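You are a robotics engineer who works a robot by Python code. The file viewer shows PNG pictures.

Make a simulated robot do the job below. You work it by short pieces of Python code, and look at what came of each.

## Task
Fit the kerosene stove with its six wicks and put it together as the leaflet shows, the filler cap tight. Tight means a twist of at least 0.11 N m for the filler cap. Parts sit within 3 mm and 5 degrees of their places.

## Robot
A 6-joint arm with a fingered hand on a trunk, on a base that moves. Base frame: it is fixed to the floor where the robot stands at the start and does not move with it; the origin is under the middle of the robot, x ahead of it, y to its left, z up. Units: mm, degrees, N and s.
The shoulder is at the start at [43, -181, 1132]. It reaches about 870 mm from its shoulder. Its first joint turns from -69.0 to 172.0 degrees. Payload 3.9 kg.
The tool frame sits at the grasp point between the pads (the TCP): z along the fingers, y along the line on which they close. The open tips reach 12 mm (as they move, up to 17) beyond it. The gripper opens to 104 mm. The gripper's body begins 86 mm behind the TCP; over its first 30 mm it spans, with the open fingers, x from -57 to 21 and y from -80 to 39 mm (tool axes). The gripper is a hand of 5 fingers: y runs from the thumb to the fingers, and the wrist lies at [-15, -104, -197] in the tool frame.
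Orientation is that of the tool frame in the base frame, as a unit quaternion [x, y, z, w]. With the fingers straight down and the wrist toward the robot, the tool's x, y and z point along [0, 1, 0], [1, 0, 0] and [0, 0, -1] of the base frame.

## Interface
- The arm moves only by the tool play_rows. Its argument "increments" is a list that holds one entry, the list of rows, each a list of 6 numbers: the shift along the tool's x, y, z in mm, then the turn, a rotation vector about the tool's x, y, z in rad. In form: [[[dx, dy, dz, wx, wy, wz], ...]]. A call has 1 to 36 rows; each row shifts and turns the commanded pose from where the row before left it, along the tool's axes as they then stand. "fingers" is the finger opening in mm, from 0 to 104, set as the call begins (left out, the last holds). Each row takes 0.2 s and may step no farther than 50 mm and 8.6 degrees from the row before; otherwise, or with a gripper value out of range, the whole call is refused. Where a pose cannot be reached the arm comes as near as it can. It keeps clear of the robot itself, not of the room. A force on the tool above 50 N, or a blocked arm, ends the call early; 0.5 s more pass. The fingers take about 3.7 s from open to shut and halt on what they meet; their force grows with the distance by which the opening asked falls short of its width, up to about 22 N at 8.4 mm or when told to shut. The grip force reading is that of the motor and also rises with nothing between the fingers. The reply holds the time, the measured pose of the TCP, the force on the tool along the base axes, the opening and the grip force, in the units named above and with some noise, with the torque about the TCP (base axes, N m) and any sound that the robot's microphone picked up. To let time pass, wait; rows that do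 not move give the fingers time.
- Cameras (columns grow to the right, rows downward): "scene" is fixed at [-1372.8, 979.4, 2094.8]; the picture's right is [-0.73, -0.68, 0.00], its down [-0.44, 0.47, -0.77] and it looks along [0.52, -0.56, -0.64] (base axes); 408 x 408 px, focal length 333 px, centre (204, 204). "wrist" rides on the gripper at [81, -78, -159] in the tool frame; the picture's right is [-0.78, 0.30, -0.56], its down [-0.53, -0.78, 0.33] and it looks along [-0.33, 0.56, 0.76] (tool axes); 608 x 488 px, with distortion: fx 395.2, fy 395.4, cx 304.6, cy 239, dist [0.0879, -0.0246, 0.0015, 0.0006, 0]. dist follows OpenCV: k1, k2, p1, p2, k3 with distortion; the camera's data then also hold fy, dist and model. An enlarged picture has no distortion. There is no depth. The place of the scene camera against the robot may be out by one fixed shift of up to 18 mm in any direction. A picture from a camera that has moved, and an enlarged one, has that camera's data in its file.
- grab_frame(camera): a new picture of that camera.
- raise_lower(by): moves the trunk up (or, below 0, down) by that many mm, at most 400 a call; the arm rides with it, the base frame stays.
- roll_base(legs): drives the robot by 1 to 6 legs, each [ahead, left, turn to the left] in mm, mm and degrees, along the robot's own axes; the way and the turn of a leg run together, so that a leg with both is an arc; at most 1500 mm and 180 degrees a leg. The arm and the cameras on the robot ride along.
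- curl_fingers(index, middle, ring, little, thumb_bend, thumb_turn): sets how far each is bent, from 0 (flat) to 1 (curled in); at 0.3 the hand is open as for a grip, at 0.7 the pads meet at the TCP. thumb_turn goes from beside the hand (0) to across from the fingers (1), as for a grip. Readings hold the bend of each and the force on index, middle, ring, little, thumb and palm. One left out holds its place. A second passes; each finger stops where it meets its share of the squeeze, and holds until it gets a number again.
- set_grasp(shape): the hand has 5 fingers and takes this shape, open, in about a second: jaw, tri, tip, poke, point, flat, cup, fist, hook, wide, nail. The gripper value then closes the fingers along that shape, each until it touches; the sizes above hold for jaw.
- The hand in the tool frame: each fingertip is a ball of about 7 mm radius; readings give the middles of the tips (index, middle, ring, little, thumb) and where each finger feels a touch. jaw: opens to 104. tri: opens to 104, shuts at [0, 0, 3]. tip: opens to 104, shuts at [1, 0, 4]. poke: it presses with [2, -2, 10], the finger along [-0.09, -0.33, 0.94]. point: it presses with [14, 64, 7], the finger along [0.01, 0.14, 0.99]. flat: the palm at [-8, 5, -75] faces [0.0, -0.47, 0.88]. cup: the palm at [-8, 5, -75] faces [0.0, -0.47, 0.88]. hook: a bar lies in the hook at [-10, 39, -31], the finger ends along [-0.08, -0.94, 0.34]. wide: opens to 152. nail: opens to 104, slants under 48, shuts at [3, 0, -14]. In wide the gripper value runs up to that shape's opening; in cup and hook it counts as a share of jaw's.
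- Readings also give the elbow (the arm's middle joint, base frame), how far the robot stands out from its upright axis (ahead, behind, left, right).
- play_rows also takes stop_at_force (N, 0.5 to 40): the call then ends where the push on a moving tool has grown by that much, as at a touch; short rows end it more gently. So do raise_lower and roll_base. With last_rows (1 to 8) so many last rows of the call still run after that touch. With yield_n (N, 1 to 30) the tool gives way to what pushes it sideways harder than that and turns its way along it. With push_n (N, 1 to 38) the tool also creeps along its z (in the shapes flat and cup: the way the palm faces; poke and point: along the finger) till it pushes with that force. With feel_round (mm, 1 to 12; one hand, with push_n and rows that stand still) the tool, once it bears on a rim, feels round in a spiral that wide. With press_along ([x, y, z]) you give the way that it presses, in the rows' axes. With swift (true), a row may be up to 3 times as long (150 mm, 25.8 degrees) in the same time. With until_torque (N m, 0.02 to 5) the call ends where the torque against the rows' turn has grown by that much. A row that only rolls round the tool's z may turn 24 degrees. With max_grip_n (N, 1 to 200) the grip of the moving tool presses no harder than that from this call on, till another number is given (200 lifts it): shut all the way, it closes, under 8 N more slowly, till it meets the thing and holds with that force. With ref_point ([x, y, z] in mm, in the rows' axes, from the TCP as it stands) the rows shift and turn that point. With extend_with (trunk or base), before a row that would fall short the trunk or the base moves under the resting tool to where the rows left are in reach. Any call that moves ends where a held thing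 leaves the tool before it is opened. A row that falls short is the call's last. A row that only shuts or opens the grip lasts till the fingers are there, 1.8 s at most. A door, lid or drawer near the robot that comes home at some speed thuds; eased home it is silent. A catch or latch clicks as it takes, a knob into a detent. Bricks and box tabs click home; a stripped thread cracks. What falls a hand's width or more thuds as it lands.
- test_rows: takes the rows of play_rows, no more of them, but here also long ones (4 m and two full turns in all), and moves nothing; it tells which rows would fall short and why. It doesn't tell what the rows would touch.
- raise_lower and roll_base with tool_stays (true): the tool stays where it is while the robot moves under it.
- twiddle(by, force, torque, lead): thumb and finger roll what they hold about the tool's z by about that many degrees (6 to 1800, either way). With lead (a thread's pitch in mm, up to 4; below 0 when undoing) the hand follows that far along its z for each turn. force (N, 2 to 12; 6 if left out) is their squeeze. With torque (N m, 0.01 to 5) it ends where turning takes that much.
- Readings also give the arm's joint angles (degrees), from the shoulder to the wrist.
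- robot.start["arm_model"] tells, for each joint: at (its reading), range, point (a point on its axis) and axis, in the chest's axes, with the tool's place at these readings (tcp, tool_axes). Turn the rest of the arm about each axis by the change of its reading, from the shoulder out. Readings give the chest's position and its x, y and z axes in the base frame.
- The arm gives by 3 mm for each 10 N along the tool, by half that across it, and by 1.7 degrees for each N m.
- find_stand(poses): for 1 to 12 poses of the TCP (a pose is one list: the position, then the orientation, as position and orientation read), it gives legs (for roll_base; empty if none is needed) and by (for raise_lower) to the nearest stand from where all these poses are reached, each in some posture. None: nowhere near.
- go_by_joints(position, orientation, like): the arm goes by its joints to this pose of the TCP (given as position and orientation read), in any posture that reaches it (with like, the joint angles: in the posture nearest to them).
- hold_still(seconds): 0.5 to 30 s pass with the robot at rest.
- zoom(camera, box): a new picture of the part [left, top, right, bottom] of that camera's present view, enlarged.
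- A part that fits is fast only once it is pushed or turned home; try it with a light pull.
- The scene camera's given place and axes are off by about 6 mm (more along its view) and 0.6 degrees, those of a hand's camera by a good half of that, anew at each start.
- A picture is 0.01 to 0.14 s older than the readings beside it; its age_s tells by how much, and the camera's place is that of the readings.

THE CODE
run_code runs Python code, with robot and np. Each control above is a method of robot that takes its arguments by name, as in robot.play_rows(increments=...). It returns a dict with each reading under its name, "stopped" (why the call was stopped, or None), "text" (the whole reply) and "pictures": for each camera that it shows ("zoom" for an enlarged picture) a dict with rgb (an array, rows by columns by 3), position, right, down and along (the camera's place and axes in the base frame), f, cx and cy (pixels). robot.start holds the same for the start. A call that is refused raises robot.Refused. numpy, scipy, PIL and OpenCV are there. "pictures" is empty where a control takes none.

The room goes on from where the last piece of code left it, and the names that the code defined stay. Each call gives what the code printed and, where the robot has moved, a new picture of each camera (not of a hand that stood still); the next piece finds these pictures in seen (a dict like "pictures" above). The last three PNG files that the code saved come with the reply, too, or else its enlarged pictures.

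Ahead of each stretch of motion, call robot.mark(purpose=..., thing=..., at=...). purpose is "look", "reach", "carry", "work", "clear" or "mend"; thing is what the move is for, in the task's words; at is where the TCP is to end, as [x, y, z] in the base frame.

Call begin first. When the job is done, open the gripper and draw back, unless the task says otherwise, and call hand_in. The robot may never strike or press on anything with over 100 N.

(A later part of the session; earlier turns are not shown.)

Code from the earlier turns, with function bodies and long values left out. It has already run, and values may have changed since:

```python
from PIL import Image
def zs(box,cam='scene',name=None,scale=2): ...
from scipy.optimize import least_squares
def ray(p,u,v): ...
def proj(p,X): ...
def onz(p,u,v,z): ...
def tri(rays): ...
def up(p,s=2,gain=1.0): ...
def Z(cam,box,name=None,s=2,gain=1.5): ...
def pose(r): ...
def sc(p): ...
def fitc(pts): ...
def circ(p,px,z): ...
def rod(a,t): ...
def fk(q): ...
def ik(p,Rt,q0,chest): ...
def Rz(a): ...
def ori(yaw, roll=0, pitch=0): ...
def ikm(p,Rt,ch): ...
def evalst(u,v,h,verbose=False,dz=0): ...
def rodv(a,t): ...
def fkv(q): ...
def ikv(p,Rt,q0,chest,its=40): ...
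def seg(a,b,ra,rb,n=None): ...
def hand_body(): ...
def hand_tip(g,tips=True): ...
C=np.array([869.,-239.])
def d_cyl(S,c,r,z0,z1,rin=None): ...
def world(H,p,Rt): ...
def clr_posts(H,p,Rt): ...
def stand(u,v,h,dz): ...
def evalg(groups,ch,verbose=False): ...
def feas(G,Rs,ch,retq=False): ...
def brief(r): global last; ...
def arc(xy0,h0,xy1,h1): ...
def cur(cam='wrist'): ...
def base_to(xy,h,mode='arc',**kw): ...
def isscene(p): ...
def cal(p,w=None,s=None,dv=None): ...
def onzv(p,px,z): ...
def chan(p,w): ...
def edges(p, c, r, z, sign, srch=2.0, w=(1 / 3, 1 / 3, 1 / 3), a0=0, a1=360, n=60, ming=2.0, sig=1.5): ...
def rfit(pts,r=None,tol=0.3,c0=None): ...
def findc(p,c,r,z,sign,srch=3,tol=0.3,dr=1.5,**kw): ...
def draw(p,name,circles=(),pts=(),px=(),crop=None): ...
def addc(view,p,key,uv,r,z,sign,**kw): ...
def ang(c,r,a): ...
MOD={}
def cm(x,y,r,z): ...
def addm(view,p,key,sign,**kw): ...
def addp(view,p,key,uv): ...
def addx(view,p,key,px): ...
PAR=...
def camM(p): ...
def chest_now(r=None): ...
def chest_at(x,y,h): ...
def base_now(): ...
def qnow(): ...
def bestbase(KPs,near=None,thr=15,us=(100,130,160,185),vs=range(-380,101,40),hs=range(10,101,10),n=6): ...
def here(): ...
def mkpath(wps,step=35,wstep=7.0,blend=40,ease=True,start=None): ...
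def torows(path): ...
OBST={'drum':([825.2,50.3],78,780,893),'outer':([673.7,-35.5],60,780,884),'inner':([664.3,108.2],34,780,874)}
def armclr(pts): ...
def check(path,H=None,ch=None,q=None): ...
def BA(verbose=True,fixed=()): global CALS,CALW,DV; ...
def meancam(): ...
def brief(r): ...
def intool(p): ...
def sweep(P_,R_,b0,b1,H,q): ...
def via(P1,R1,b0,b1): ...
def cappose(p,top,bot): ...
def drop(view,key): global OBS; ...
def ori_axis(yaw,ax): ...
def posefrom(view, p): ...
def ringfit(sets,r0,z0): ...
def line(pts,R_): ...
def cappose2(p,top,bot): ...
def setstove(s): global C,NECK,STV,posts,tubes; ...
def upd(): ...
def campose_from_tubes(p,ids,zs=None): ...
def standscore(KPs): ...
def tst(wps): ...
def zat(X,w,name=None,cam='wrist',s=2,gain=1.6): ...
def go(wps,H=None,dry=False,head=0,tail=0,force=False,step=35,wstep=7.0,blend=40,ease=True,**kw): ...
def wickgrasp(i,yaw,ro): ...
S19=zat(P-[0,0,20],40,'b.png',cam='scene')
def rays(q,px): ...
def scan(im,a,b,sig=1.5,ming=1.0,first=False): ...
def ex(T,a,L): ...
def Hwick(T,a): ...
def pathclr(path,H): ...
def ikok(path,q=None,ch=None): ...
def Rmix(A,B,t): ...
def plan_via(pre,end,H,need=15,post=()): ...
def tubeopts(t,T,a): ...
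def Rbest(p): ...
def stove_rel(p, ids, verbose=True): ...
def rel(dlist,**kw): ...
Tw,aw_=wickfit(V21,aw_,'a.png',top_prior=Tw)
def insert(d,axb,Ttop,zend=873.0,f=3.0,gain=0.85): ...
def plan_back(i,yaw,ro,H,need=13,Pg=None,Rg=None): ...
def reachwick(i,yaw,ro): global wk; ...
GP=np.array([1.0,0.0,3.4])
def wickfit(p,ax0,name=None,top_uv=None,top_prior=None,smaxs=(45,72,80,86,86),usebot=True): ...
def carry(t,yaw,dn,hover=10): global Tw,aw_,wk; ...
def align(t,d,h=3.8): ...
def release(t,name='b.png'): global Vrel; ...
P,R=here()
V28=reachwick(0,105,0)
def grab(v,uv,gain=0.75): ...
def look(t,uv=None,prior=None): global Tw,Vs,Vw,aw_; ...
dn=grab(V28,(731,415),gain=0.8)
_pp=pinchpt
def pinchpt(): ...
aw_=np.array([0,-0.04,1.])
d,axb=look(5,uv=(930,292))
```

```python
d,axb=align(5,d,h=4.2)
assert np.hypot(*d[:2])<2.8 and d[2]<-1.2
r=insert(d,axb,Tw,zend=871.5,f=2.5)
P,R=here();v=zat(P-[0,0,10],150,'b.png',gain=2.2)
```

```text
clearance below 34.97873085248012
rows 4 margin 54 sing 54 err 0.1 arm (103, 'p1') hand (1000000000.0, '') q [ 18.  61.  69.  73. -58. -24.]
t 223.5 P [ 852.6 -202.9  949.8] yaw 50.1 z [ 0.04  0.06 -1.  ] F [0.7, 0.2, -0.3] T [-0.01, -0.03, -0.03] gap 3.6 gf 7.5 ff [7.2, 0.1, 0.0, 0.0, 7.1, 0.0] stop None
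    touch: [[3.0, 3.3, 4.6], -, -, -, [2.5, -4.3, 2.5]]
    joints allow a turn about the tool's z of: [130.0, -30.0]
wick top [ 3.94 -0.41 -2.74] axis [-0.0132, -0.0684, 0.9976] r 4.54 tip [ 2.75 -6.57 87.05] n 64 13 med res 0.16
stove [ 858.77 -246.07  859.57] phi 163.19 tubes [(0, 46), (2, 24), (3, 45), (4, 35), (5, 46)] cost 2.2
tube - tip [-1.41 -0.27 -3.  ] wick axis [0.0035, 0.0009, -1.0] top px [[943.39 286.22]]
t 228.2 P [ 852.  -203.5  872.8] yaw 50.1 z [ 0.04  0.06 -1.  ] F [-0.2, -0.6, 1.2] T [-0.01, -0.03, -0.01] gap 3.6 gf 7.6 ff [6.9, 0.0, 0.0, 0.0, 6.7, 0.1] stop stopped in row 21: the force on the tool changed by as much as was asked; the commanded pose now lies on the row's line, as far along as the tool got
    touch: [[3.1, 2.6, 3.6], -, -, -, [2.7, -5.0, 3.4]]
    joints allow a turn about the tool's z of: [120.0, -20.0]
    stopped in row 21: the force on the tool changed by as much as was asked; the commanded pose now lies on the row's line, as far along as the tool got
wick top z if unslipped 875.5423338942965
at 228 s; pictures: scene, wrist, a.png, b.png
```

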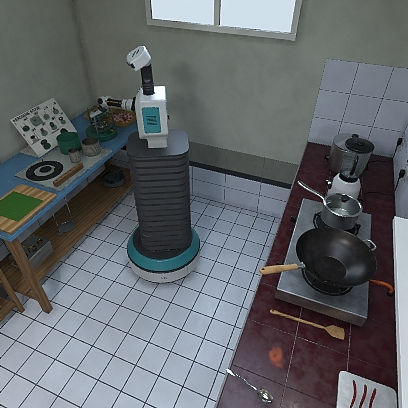

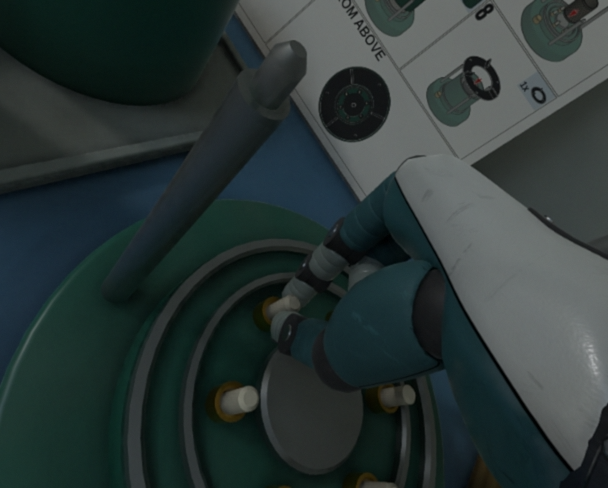

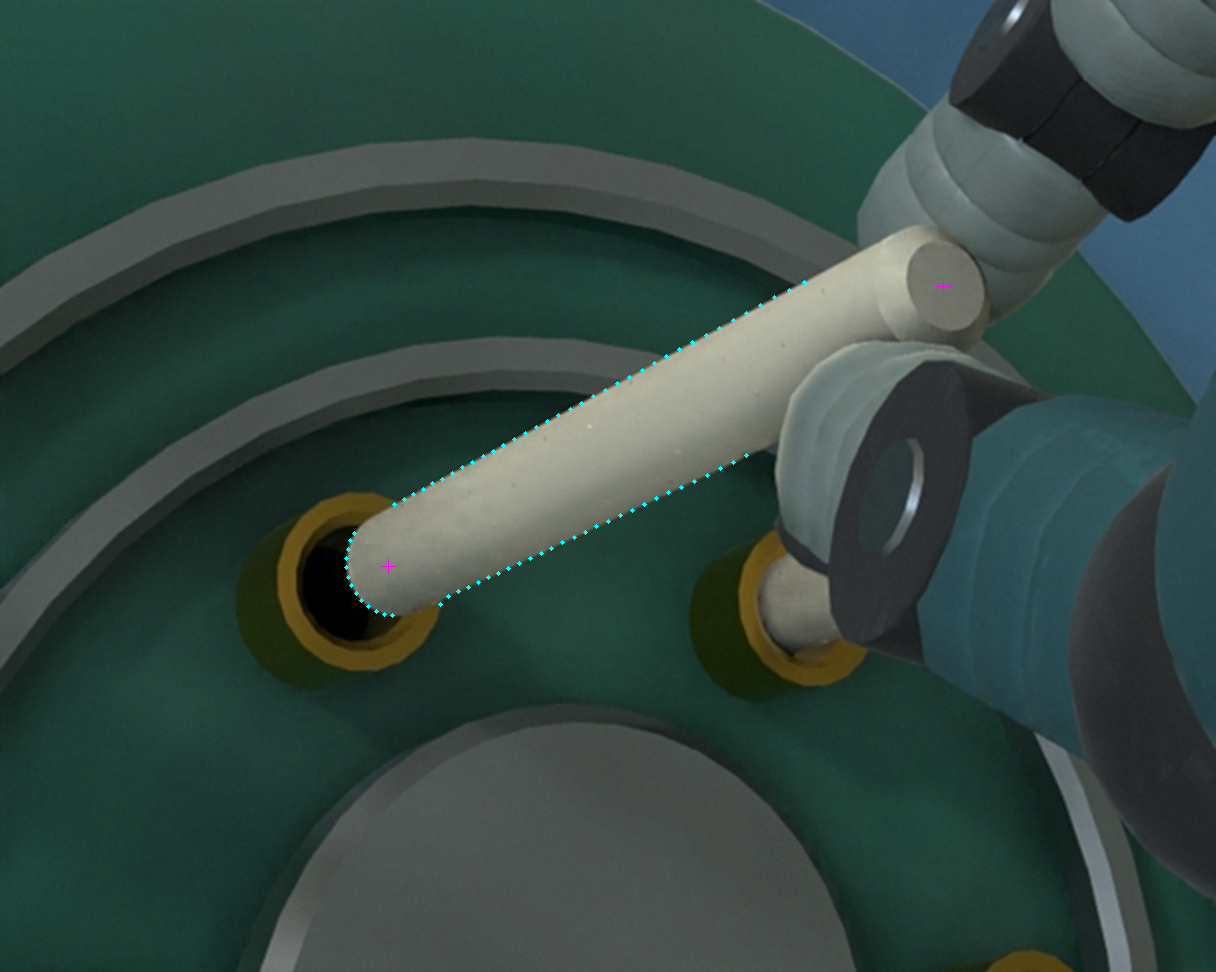

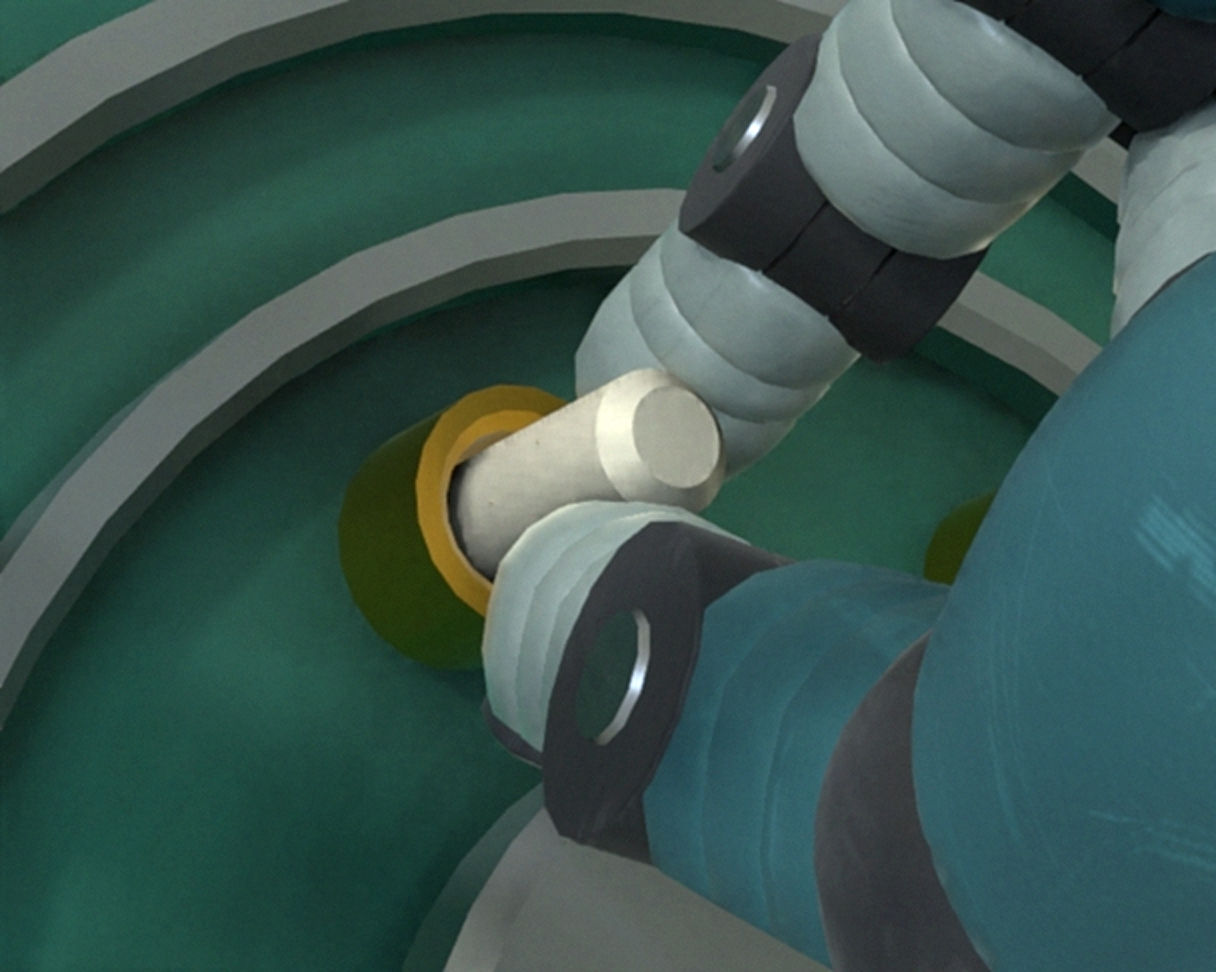

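```python
pinchpt=_pp;wk=[]
release(5)
Ci=np.array([PAR['ix'],PAR['iy']]);Rg=ori(58);Pg=np.array([*Ci,PAR['iz']-9])-Rg@np.array([0.3,0,3.2])
del OBST['inner']
P,R=here()
for v2 in ([850,-130,990],[850,-110,980],[840,-120,1000]):
    wps=[(np.array([P[0],P[1]+5,945]),R),(np.array(v2,float),ori(52)),(Pg+[0,0,65],Rg),(Pg,Rg)];pth=mkpath(wps,step=10,ease=False);print(pathclr(pth,hand_tip(86)).min(),pathclr(pth,hand_tip(30)).min(),ikok(mkpath(wps)))
robot.mark(purpose='reach',thing='inner sleeve',at=Pg.tolist())
r=go(wps,H=hand_tip(86),fingers=86);print(Pg,r['fingertips'])
V29=zat([*Ci,850],330,'a.png',gain=1.8);S29=Z('scene',[76,100,124,148],'c.png',s=2.5)
```

```text
t 230.3 P [ 852.5 -202.2  897.1] yaw 50.1 z [ 0.04  0.06 -1.  ] F [-0.5, 0.6, 0.4] T [-0.02, 0.0, 0.01] gap 22.5 gf 0.1 ff [0.0, 0.0, 0.1, 0.1, 0.0, 0.0] stop None
    joints allow a turn about the tool's z of: [130.0, -20.0]
10.309386294539166 17.211914397504316 13.98035071251257
10.309386294539166 17.211914397504316 13.979037598190372
6.88747301623903 17.211914397504316 13.981435065028624
rows 16 margin 32 sing 56 err 0.2 arm (64, 'p1') hand (6.9, 'posts') q [ 26.  10.  83.  16. -72. -11.]
t 234.0 P [662.  106.2 866.4] yaw 57.7 z [-0. -0. -1.] F [0.3, 0.0, 0.7] T [-0.01, -0.01, 0.02] gap 84.3 gf 0.0 ff [0.0, 0.1, 0.0, 0.0, 0.0, 0.0] stop None
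    joints allow a turn about the tool's z of: [120.0, -70.0]
[664.04 108.25 866.78] [[-0.2, 50.1, 3.7], [-7.6, -3.1, -48.5], [-25.3, -6.9, -55.2], [-35.9, -7.9, -61.7], [0.2, -51.4, 3.3]]
at 234 s; pictures: scene, wrist, b.png, a.png, c.png
```

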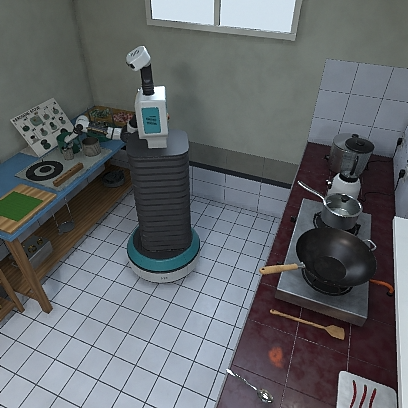

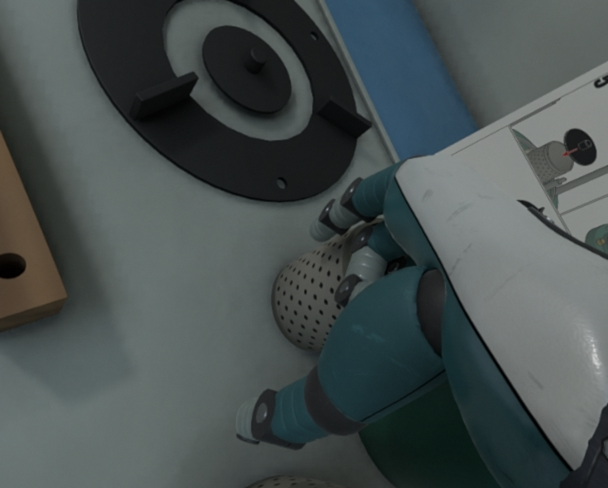

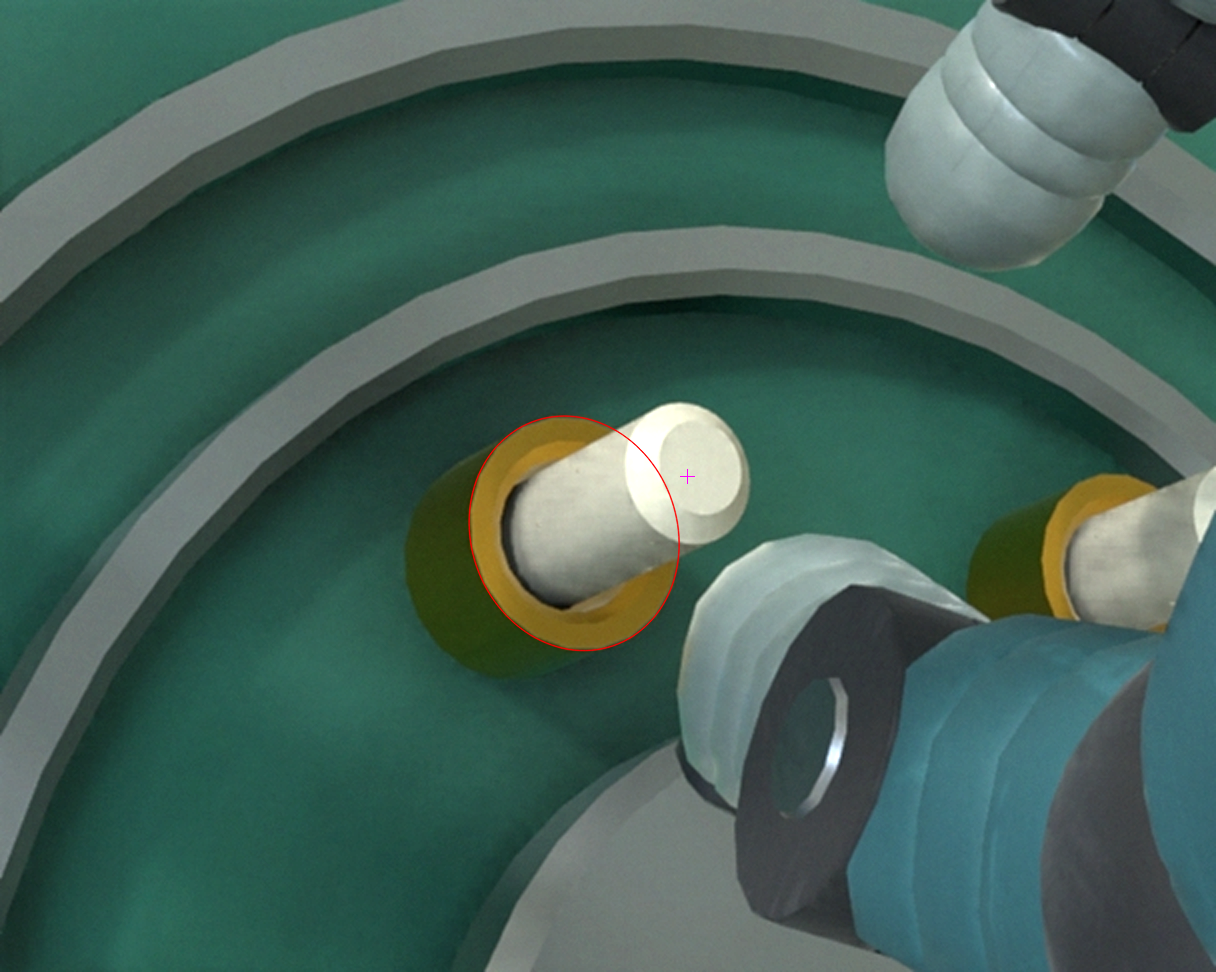

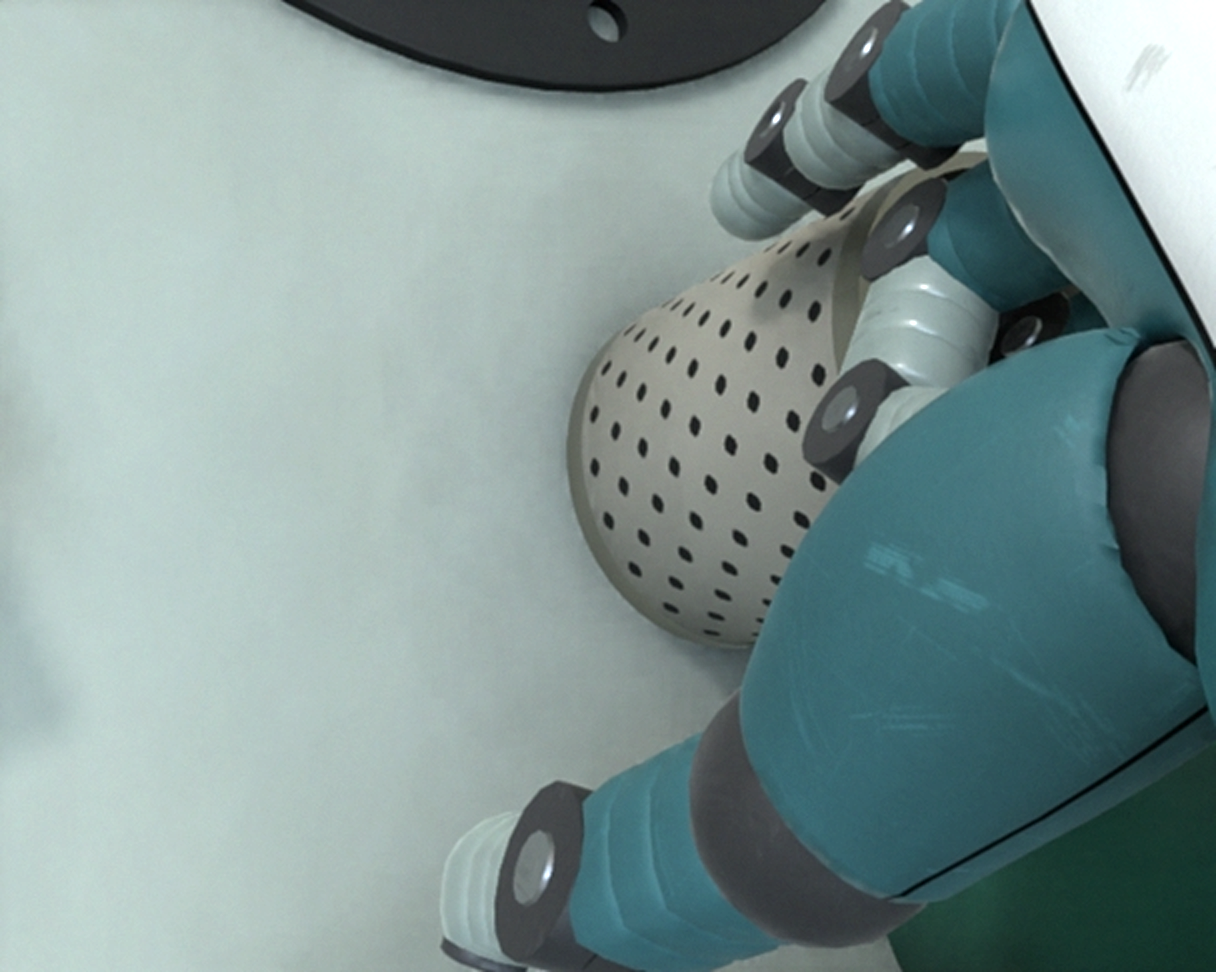

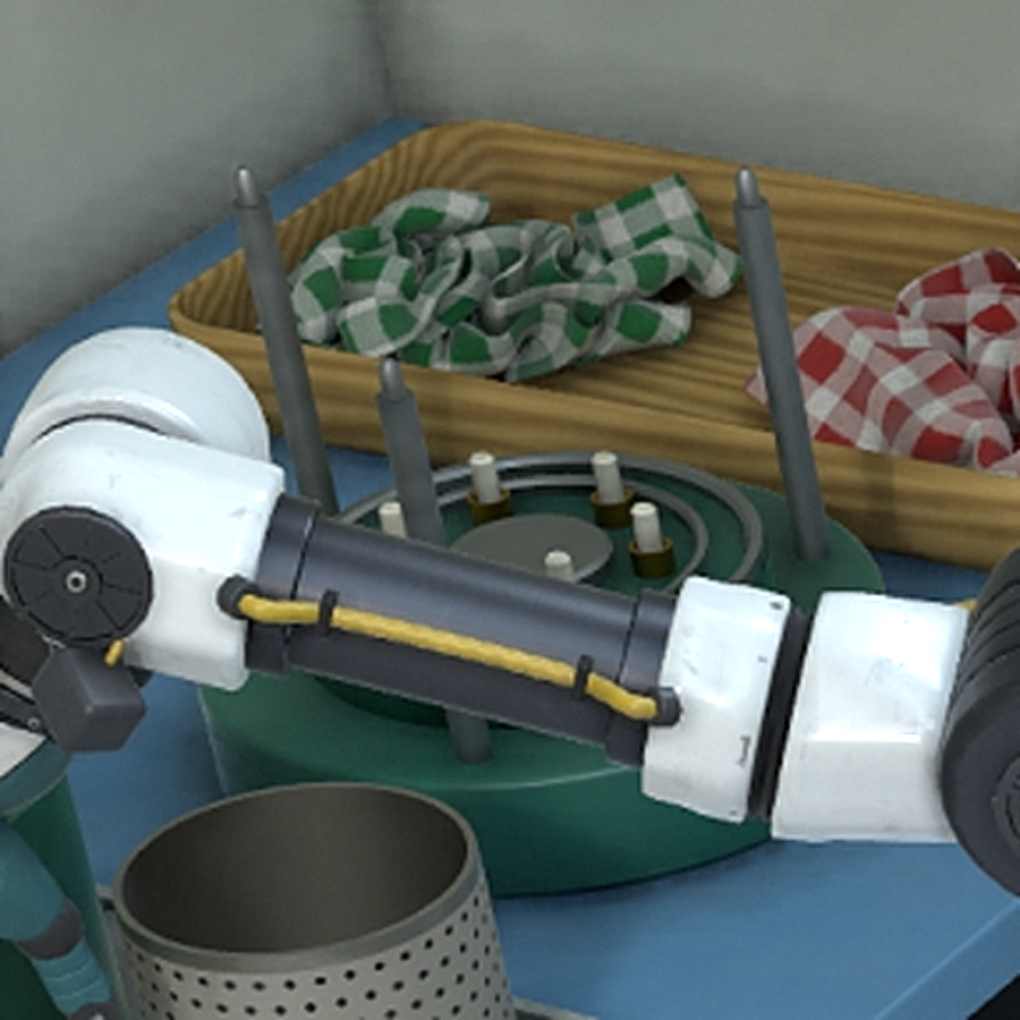

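```python
print(Ci,PAR['iz'],PAR['ir'])
cs=[(Ci,34,872.5),(Ci,34,787.6)]
draw(cal(V29),'a.png',circles=cs)
S30=zat([700,100,850],60,None,cam='scene');draw(cal(S30),'b.png',circles=cs+[MOD['drum'](PAR),MOD['outer'](PAR)])
draw(cal(S19),'c.png',circles=cs);
```

```text
[663.79 108.41] 872.5802315629451 33.96800384711769
at 234 s; pictures: a.png, b.png, c.png
```

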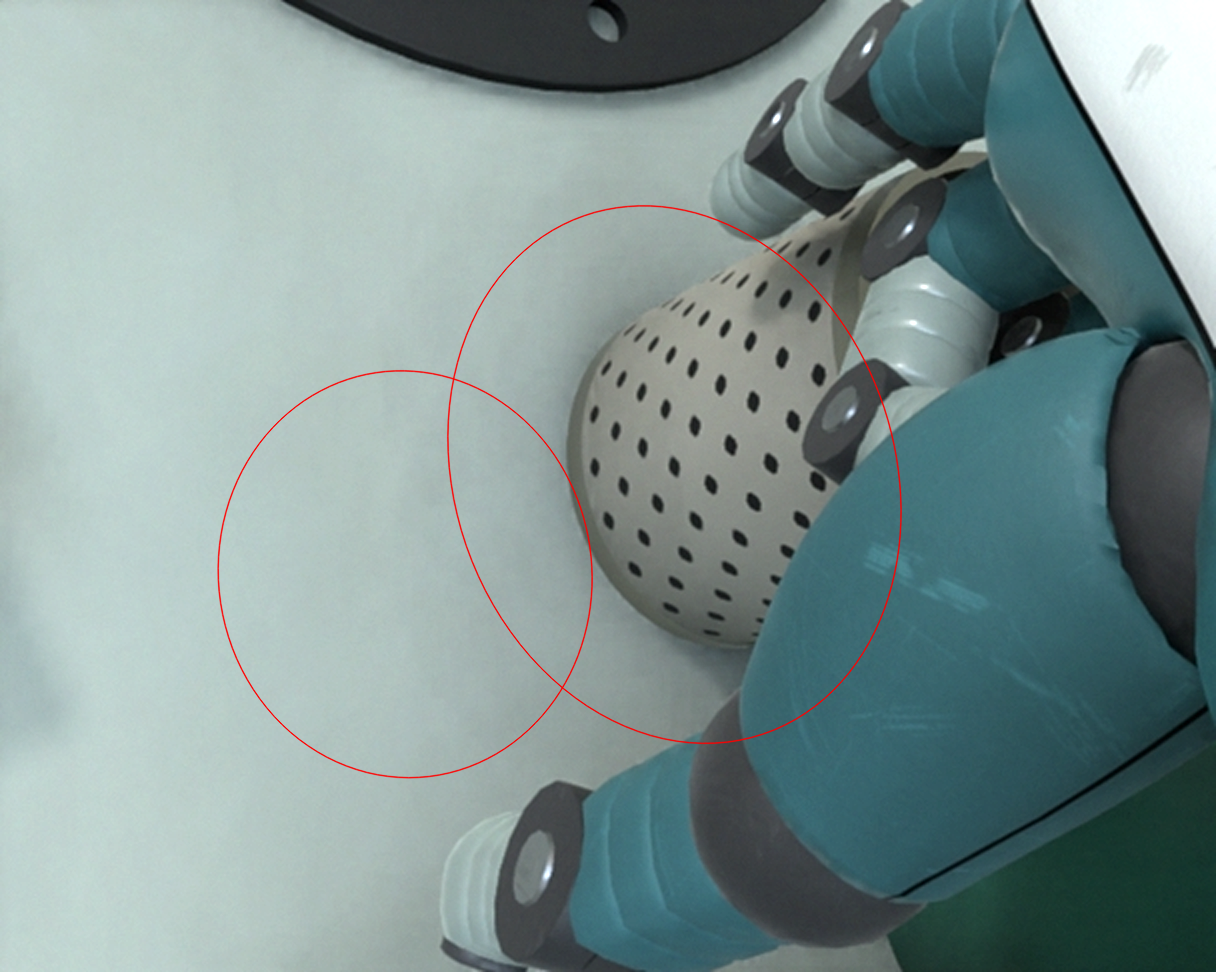

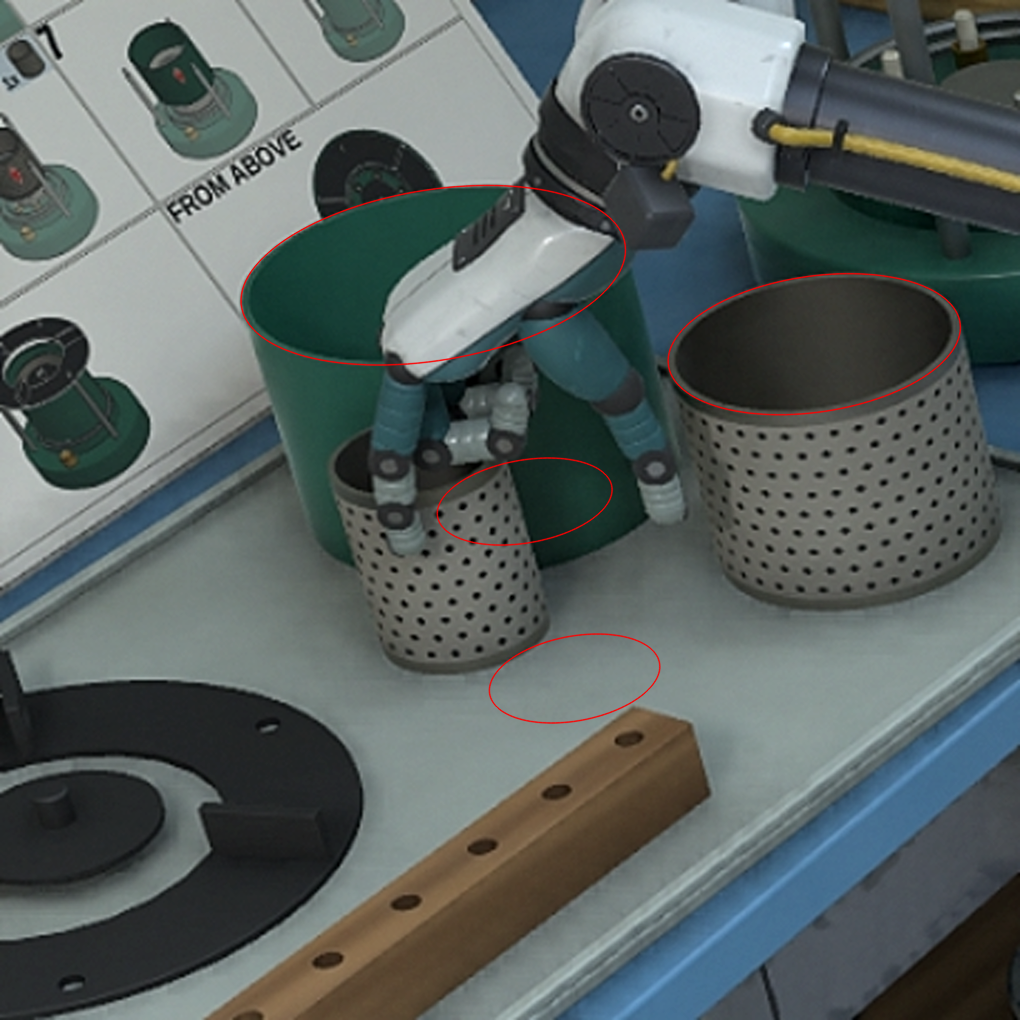

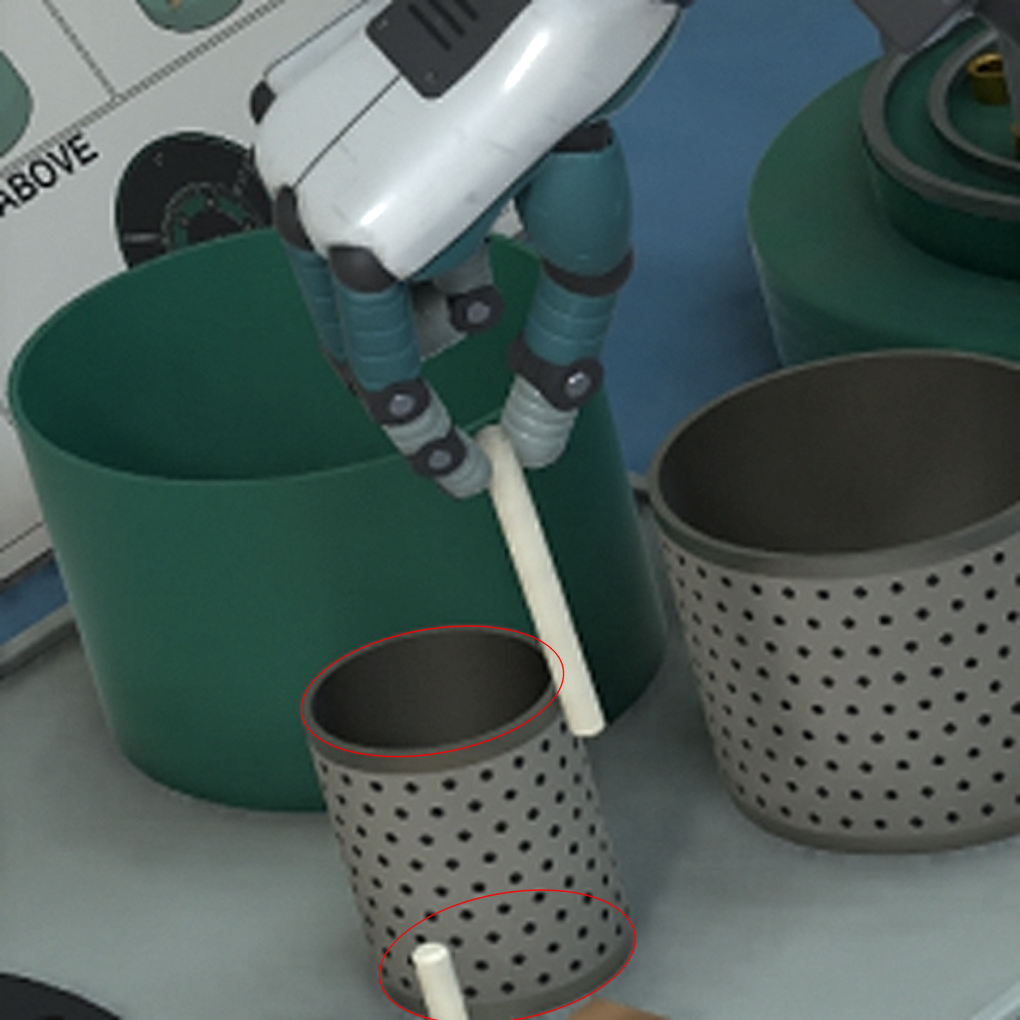

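```python
q=cal(V29);c_=fitc(onzv(q,np.array([(600,352),(575,400),(567,450),(577,510),(615,585),(670,630),(730,647)],float),PAR['ztray']));print(c_)
c2,r2,px=findc(q,c_[0],34,PAR['ztray'],1,srch=2,a0=130,a1=270);print(c2,r2,len(px))
X=onzv(q,px,PAR['ztray'])[:,:2];Ci2=least_squares(lambda c:np.linalg.norm(X-c,axis=1)-34,c2).x;print(Ci2,Ci2-Ci)
print(fitc(onzv(cal(S30),np.array([(386,657),(410,670),(450,673),(500,663),(535,646),(550,622)],float),PAR['ztray'])))
import os,glob
fs=sorted(glob.glob('*scene*.png'));print(len(fs),fs[-14:])
if fs:
    ims=[np.array(Image.open(f).convert('RGB').crop((40,115,120,195)).resize((320,320),Image.LANCZOS)) for f in fs[-12:]]
    Image.fromarray(np.vstack([np.hstack(ims[i:i+4]) for i in (0,4,8)])).save('a.png')
```

```text
(array([729.38, 120.79]), np.float64(33.83227944024325), np.float64(0.23246529085835022))
[729.06 120.64] 33.88165962292397 53
[729.2  120.64] [65.41 12.23]
(array([730.51, 119.8 ]), np.float64(34.4692708876321), np.float64(0.7361984110969644))
0 []
at 234 s; pictures: none, as the robot has not moved
```

```python
Ci=Ci2;Rg=ori(55,12);Pg=np.array([*Ci,PAR['iz']-8.5])-Rg@np.array([0.2,-0.3,3.4]);P,R=here()
wps=[(P+[5,0,38],R),(Pg+[-3,0,38],Rg),(Pg,Rg)]
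pth=mkpath(wps,step=4,wstep=1,ease=False,blend=20);H=hand_tip(86)
print(pathclr(pth,H).min(),min(d_cyl(world(H,p,R_),Ci,34,780,872.6,31).min() for p,R_ in pth))
for yw in (30,40,50,60): print(yw,[round(clr_posts(H,[*C,z],ori(yw,12))) for z in (928,950,975,1000)],feas(np.array([[*C,928.],[*C,1000.]]),np.array([ori(yw,12)]*2),chest_now()))
robot.mark(purpose='mend',thing='inner sleeve',at=Pg.tolist())
r=go(wps,H=H,step=22,blend=20);print(Pg)
V31=zat([*Ci,845],330,'a.png',gain=1.8);draw(cal(V31),'a.png',circles=[(Ci,34,872.5),(Ci,34,787.6)]);
```

```text
14.642938664790158 5.447438619770246
30 [45, 45, 45, 46] [21.24 15.45]
40 [47, 50, 51, 51] [19.55 12.07]
50 [43, 46, 48, 50] [18.3  11.61]
60 [42, 44, 44, 45] [17.26 12.47]
rows 8 margin 30 sing 113 err 0.2 arm (114, 'outer') hand (14.6, 'drum') q [ 35.   7.  66.   2. -62. -13.]
t 236.1 P [729.7 122.  866.7] yaw 55.3 z [ 0.17 -0.12 -0.98] F [0.4, 1.2, 0.0] T [0.03, 0.0, 0.0] gap 84.3 gf 0.1 ff [0.0, 0.1, 0.1, 0.1, 0.0, 0.0] stop None
    joints allow a turn about the tool's z of: [90.0, -50.0]
[728.95 121.18 867.45]
at 236 s; pictures: scene, wrist, a.png
```

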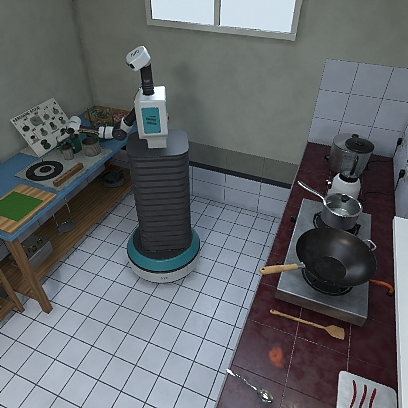

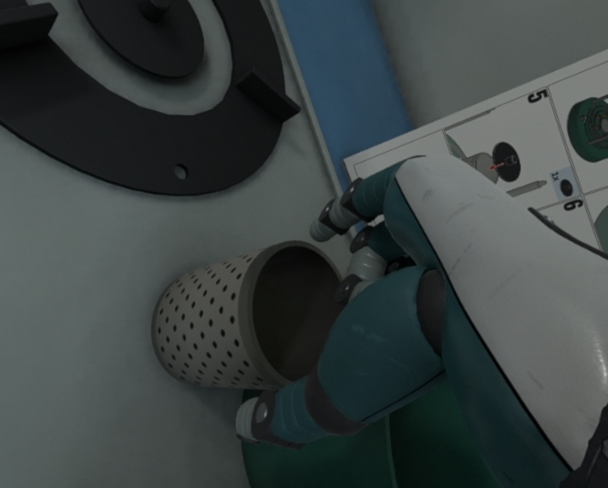

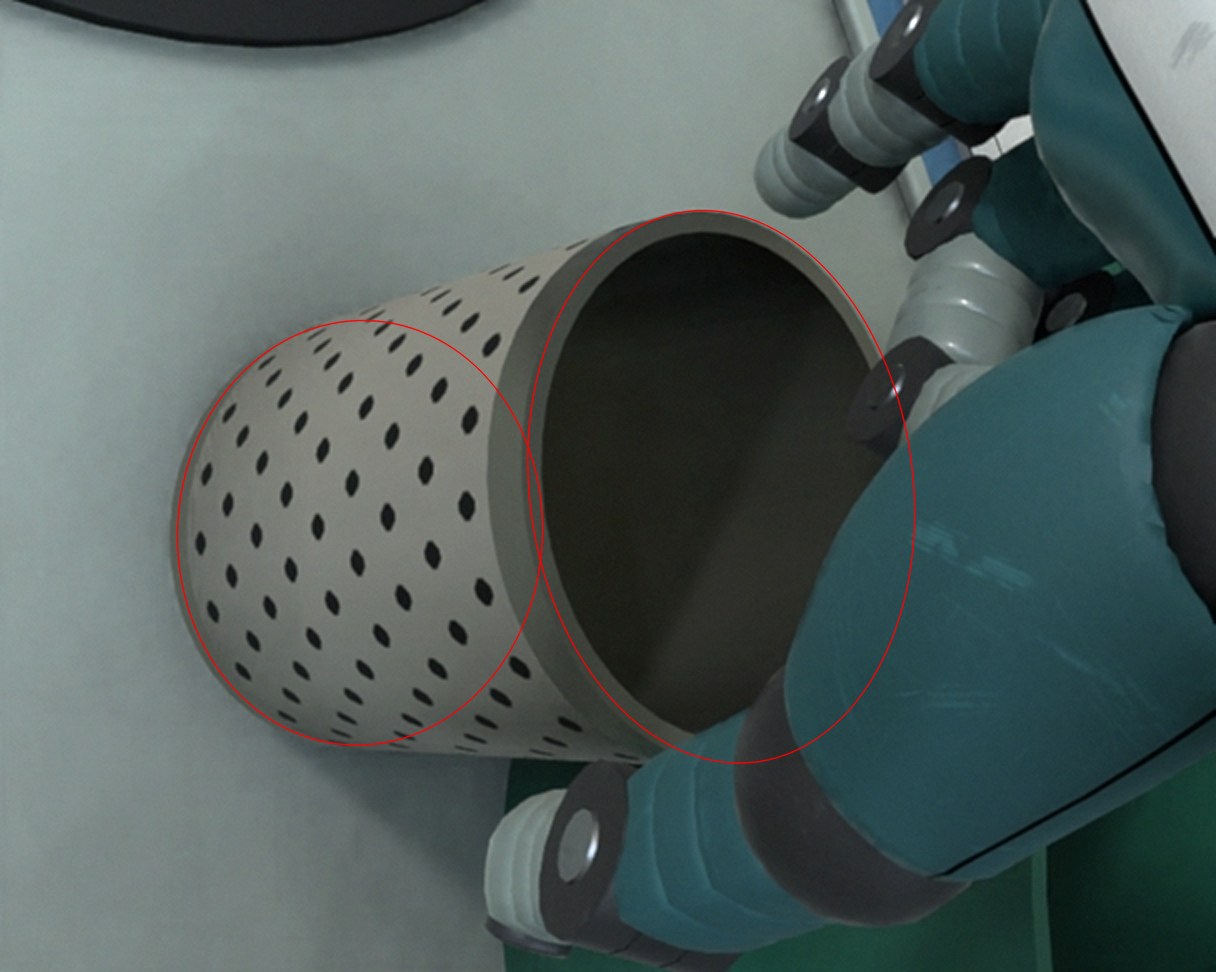

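```python
def objframe(T,a,spin=0):
    a=np.array(a,float)/np.linalg.norm(a);x=np.array([1.,0,0]);x-=a*(a@x);x/=np.linalg.norm(x);return np.stack([x,np.cross(-a,x),-a],1)@Rz(spin)
def inobj(q,T,a,spin=0):
    M=objframe(T,a,spin);w=dict(q);w['position']=M.T@(q['position']-T)
    for k in('right','down','along'):w[k]=M.T@q[k]
    return w
def cylfit(pics,T,a,specs,name=None,srchs=(4,2,1,0.7),prior=None):
    # specs: (r, z (<=0 below the top), sign, part: 'all'|'near'|'far', channel weights)
    qs=[intool(p) for p in pics];x=np.r_[T,np.array(a[:2])/a[2]];rob=lambda e:np.sign(e)*np.sqrt(np.log1p(e*e));x0=x.copy()
    for s_ in srchs:
        ob=[]
        for q in qs:
            w=inobj(q,x[:3],[*x[3:],1]);az=np.degrees(np.arctan2(w['position'][1],w['position'][0]));rho=np.hypot(*w['position'][:2])
            for r_,z,sg,part,ch_ in specs:
                hw=np.degrees(np.arccos(min(1,r_/rho)))-4
                a0,a1={'all':(0,360),'near':(az-hw,az+hw),'far':(az+hw+12,az+348-hw)}[part] if isinstance(part,str) else (az+part[0],az+part[1])
                px=edges(w,np.zeros(2),r_,z,sg,s_,w=ch_,a0=a0,a1=a1,n=70,ming=0.9)
                if len(px):ob.append((q,r_,z,px))
        def f(x,raw=False):
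            e=np.concatenate([np.linalg.norm(onzv(inobj(q,x[:3],[*x[3:],1]),px,z)[:,:2],axis=1)-r_ for q,r_,z,px in ob])
            return e if raw else np.r_[rob(e/(0.15*s_)),(x-x0)/(prior if prior is not None else [10,10,10,.2,.2])]
        sol=least_squares(f,x);x=sol.x
    e=f(x,True);a=np.r_[x[3:],1];a/=np.linalg.norm(a);print('top',x[:3],'axis',a.round(4).tolist(),'pts',[len(o[3]) for o in ob],'inl',(np.abs(e)<0.25).sum(),'med %.2f'%np.median(np.abs(e)))
    if name: draw(inobj(qs[0],x[:3],a),name,circles=[((0,0),s[0],s[1]) for s in specs],px=[p for o in ob if o[0] is qs[0] for p in o[3]])
    return x[:3],a
GR=(1/3,1/3,1/3);SPI=[(31.15,0,1,'all',GR),(33.97,-84.9,0,'near',GR)]
P,R=here();Ti,ai=cylfit([V31],R.T@(np.array([*Ci,872.6])-P),R.T@[0,0,-1.],SPI)
sh=Ti+8.5*ai-np.array([0.2,-0.3,3.4]);print(sh)
robot.mark(purpose='reach',thing='inner sleeve',at=Pg.tolist())
r=brief(robot.play_rows(increments=[[[float(sh[0]*.8),float(sh[1]*.8),0,0,0,0]]+[[0.]*6]*6],fingers=0,max_grip_n=12));print(r['fingertips'])
V32=zat([*Ci,845],330,None,gain=1.8);Ti,ai=cylfit([V32],Ti,ai,SPI,'a.png')
```

```text
top [-1.8  -2.59 -5.71] axis [0.2104, -0.0057, 0.9776] pts [45, 70] inl 106 med 0.03
[-0.21 -2.34 -0.8 ]
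t 237.9 P [729.7 121.1 867.6] yaw 55.4 z [ 0.18 -0.11 -0.98] F [0.4, 0.5, 0.5] T [-0.03, 0.01, -0.03] gap 61.4 gf 11.8 ff [11.5, 0.1, 0.0, 0.0, 11.5, 0.0] stop None
    mean force: [0.03, -0.15, -0.03]
    touch: [[0.2, 33.1, 3.2], -, -, -, [-0.2, -34.8, 2.4]]
    joints allow a turn about the tool's z of: [90.0, -50.0]
[[0.0, 36.4, 4.3], [-8.1, -3.2, -56.4], [-26.3, -6.8, -62.9], [-35.8, -7.1, -67.6], [0.4, -39.8, 3.0]]
top [-1.49 -0.97 -5.44] axis [0.2103, -0.0065, 0.9776] pts [49, 69] inl 110 med 0.03
at 238 s; pictures: scene, wrist, a.png
```

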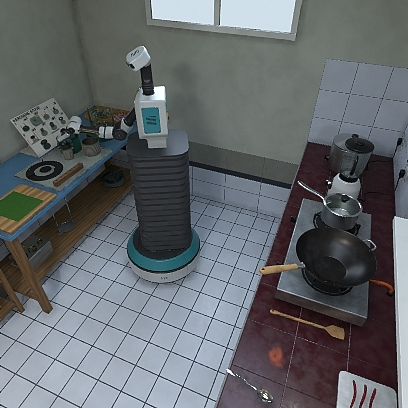

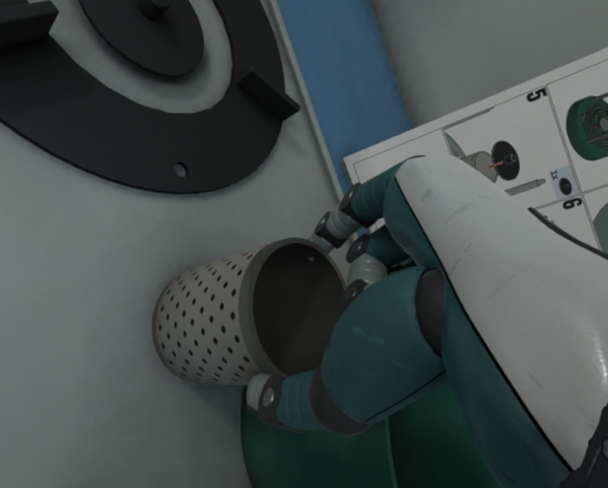

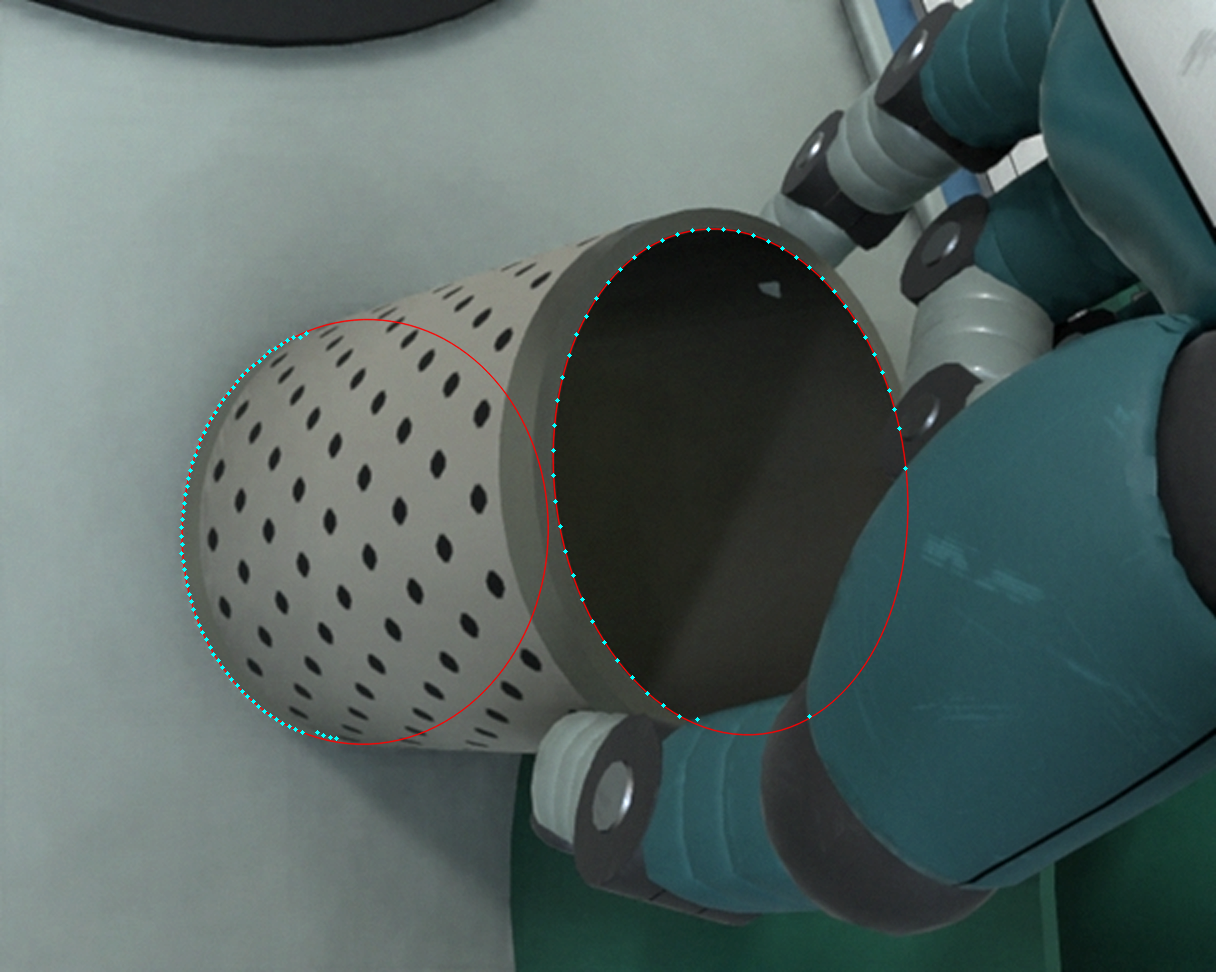

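```python
def cylsph(T,a,r,h,n=28):
    M=objframe(T,a);return np.array([[*(T+M@[(r-2)*np.cos(t),(r-2)*np.sin(t),z]),2.5] for t in np.linspace(0,2*np.pi,n,endpoint=False) for z in np.linspace(-2,-h+2,7)])
H=np.vstack([hand_tip(68),cylsph(Ti,ai,34,85)]);P,R=here()
Rh=ori_axis(40,ai);Ph=np.array([*C,887])-Rh@(Ti+85*ai)
wps=[(P+[-10,8,150],R),(np.array([880,-110,1015.]),ori_axis(44,ai)),(Ph+[3,22,28],Rh),(Ph,Rh)]
pth=mkpath(wps,step=8,ease=False);c_=pathclr(pth,H);print(c_.round())
robot.mark(purpose='carry',thing='inner sleeve',at=[*C,929])
r=go(wps,H=H,step=30,tail=0)
V33=zat([*C,915],380,None,gain=2.2);Ti,ai=cylfit([V33],Ti,ai,SPI,'a.png')
V33s=zat([*C,859],300,'b.png',gain=2.2);xs_,Rb,Pb=stove_rel(V33s,range(6));d=xs_[:3]-Rb@(Ti+85*ai);print(d,Rb@ai)
```

```text
[ 6.  7.  7.  8.  9.  9. 10. 11. 11. 12. 13. 14. 14. 15. 18. 22. 27. 33. 37. 41. 43. 44. 44. 44. 44. 44. 44. 44. 44. 44. 44. 44. 44. 44. 43. 43. 43. 43. 43.
 43. 43. 43. 43. 43. 43. 43. 43. 45. 48. 52. 57. 59. 56. 54. 52. 50. 49. 48. 46. 44. 42. 42. 42. 43. 43. 41. 38. 34. 30. 24. 18. 14.]
rows 21 margin 30 sing 48 err 0.1 arm (120, 'outer') hand (6.9, 'drum') q [  6.  66.  80.  54. -54.  -1.]
t 242.5 P [ 859.5 -245.2  966.7] yaw 40.0 z [ 0.14 -0.16 -0.98] F [0.5, 0.5, -0.4] T [0.0, 0.03, 0.01] gap 61.4 gf 12.2 ff [11.5, 0.0, 0.0, 0.0, 11.5, 0.0] stop None
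    touch: [[0.2, 33.4, 4.4], -, -, -, [1.0, -34.8, 3.5]]
    joints allow a turn about the tool's z of: [130.0, -50.0]
top [-2.64  0.91 -2.27] axis [0.196, 0.0092, 0.9806] pts [51, 64] inl 87 med 0.12
stove [ 859.53 -245.97  859.87] phi 163.15 tubes [(0, 45), (1, 47), (2, 22), (5, 47)] cost 3.1
[ -3.94   1.19 -25.34] [ 0.02 -0.01 -1.  ]
at 243 s; pictures: scene, wrist, a.png, b.png
```

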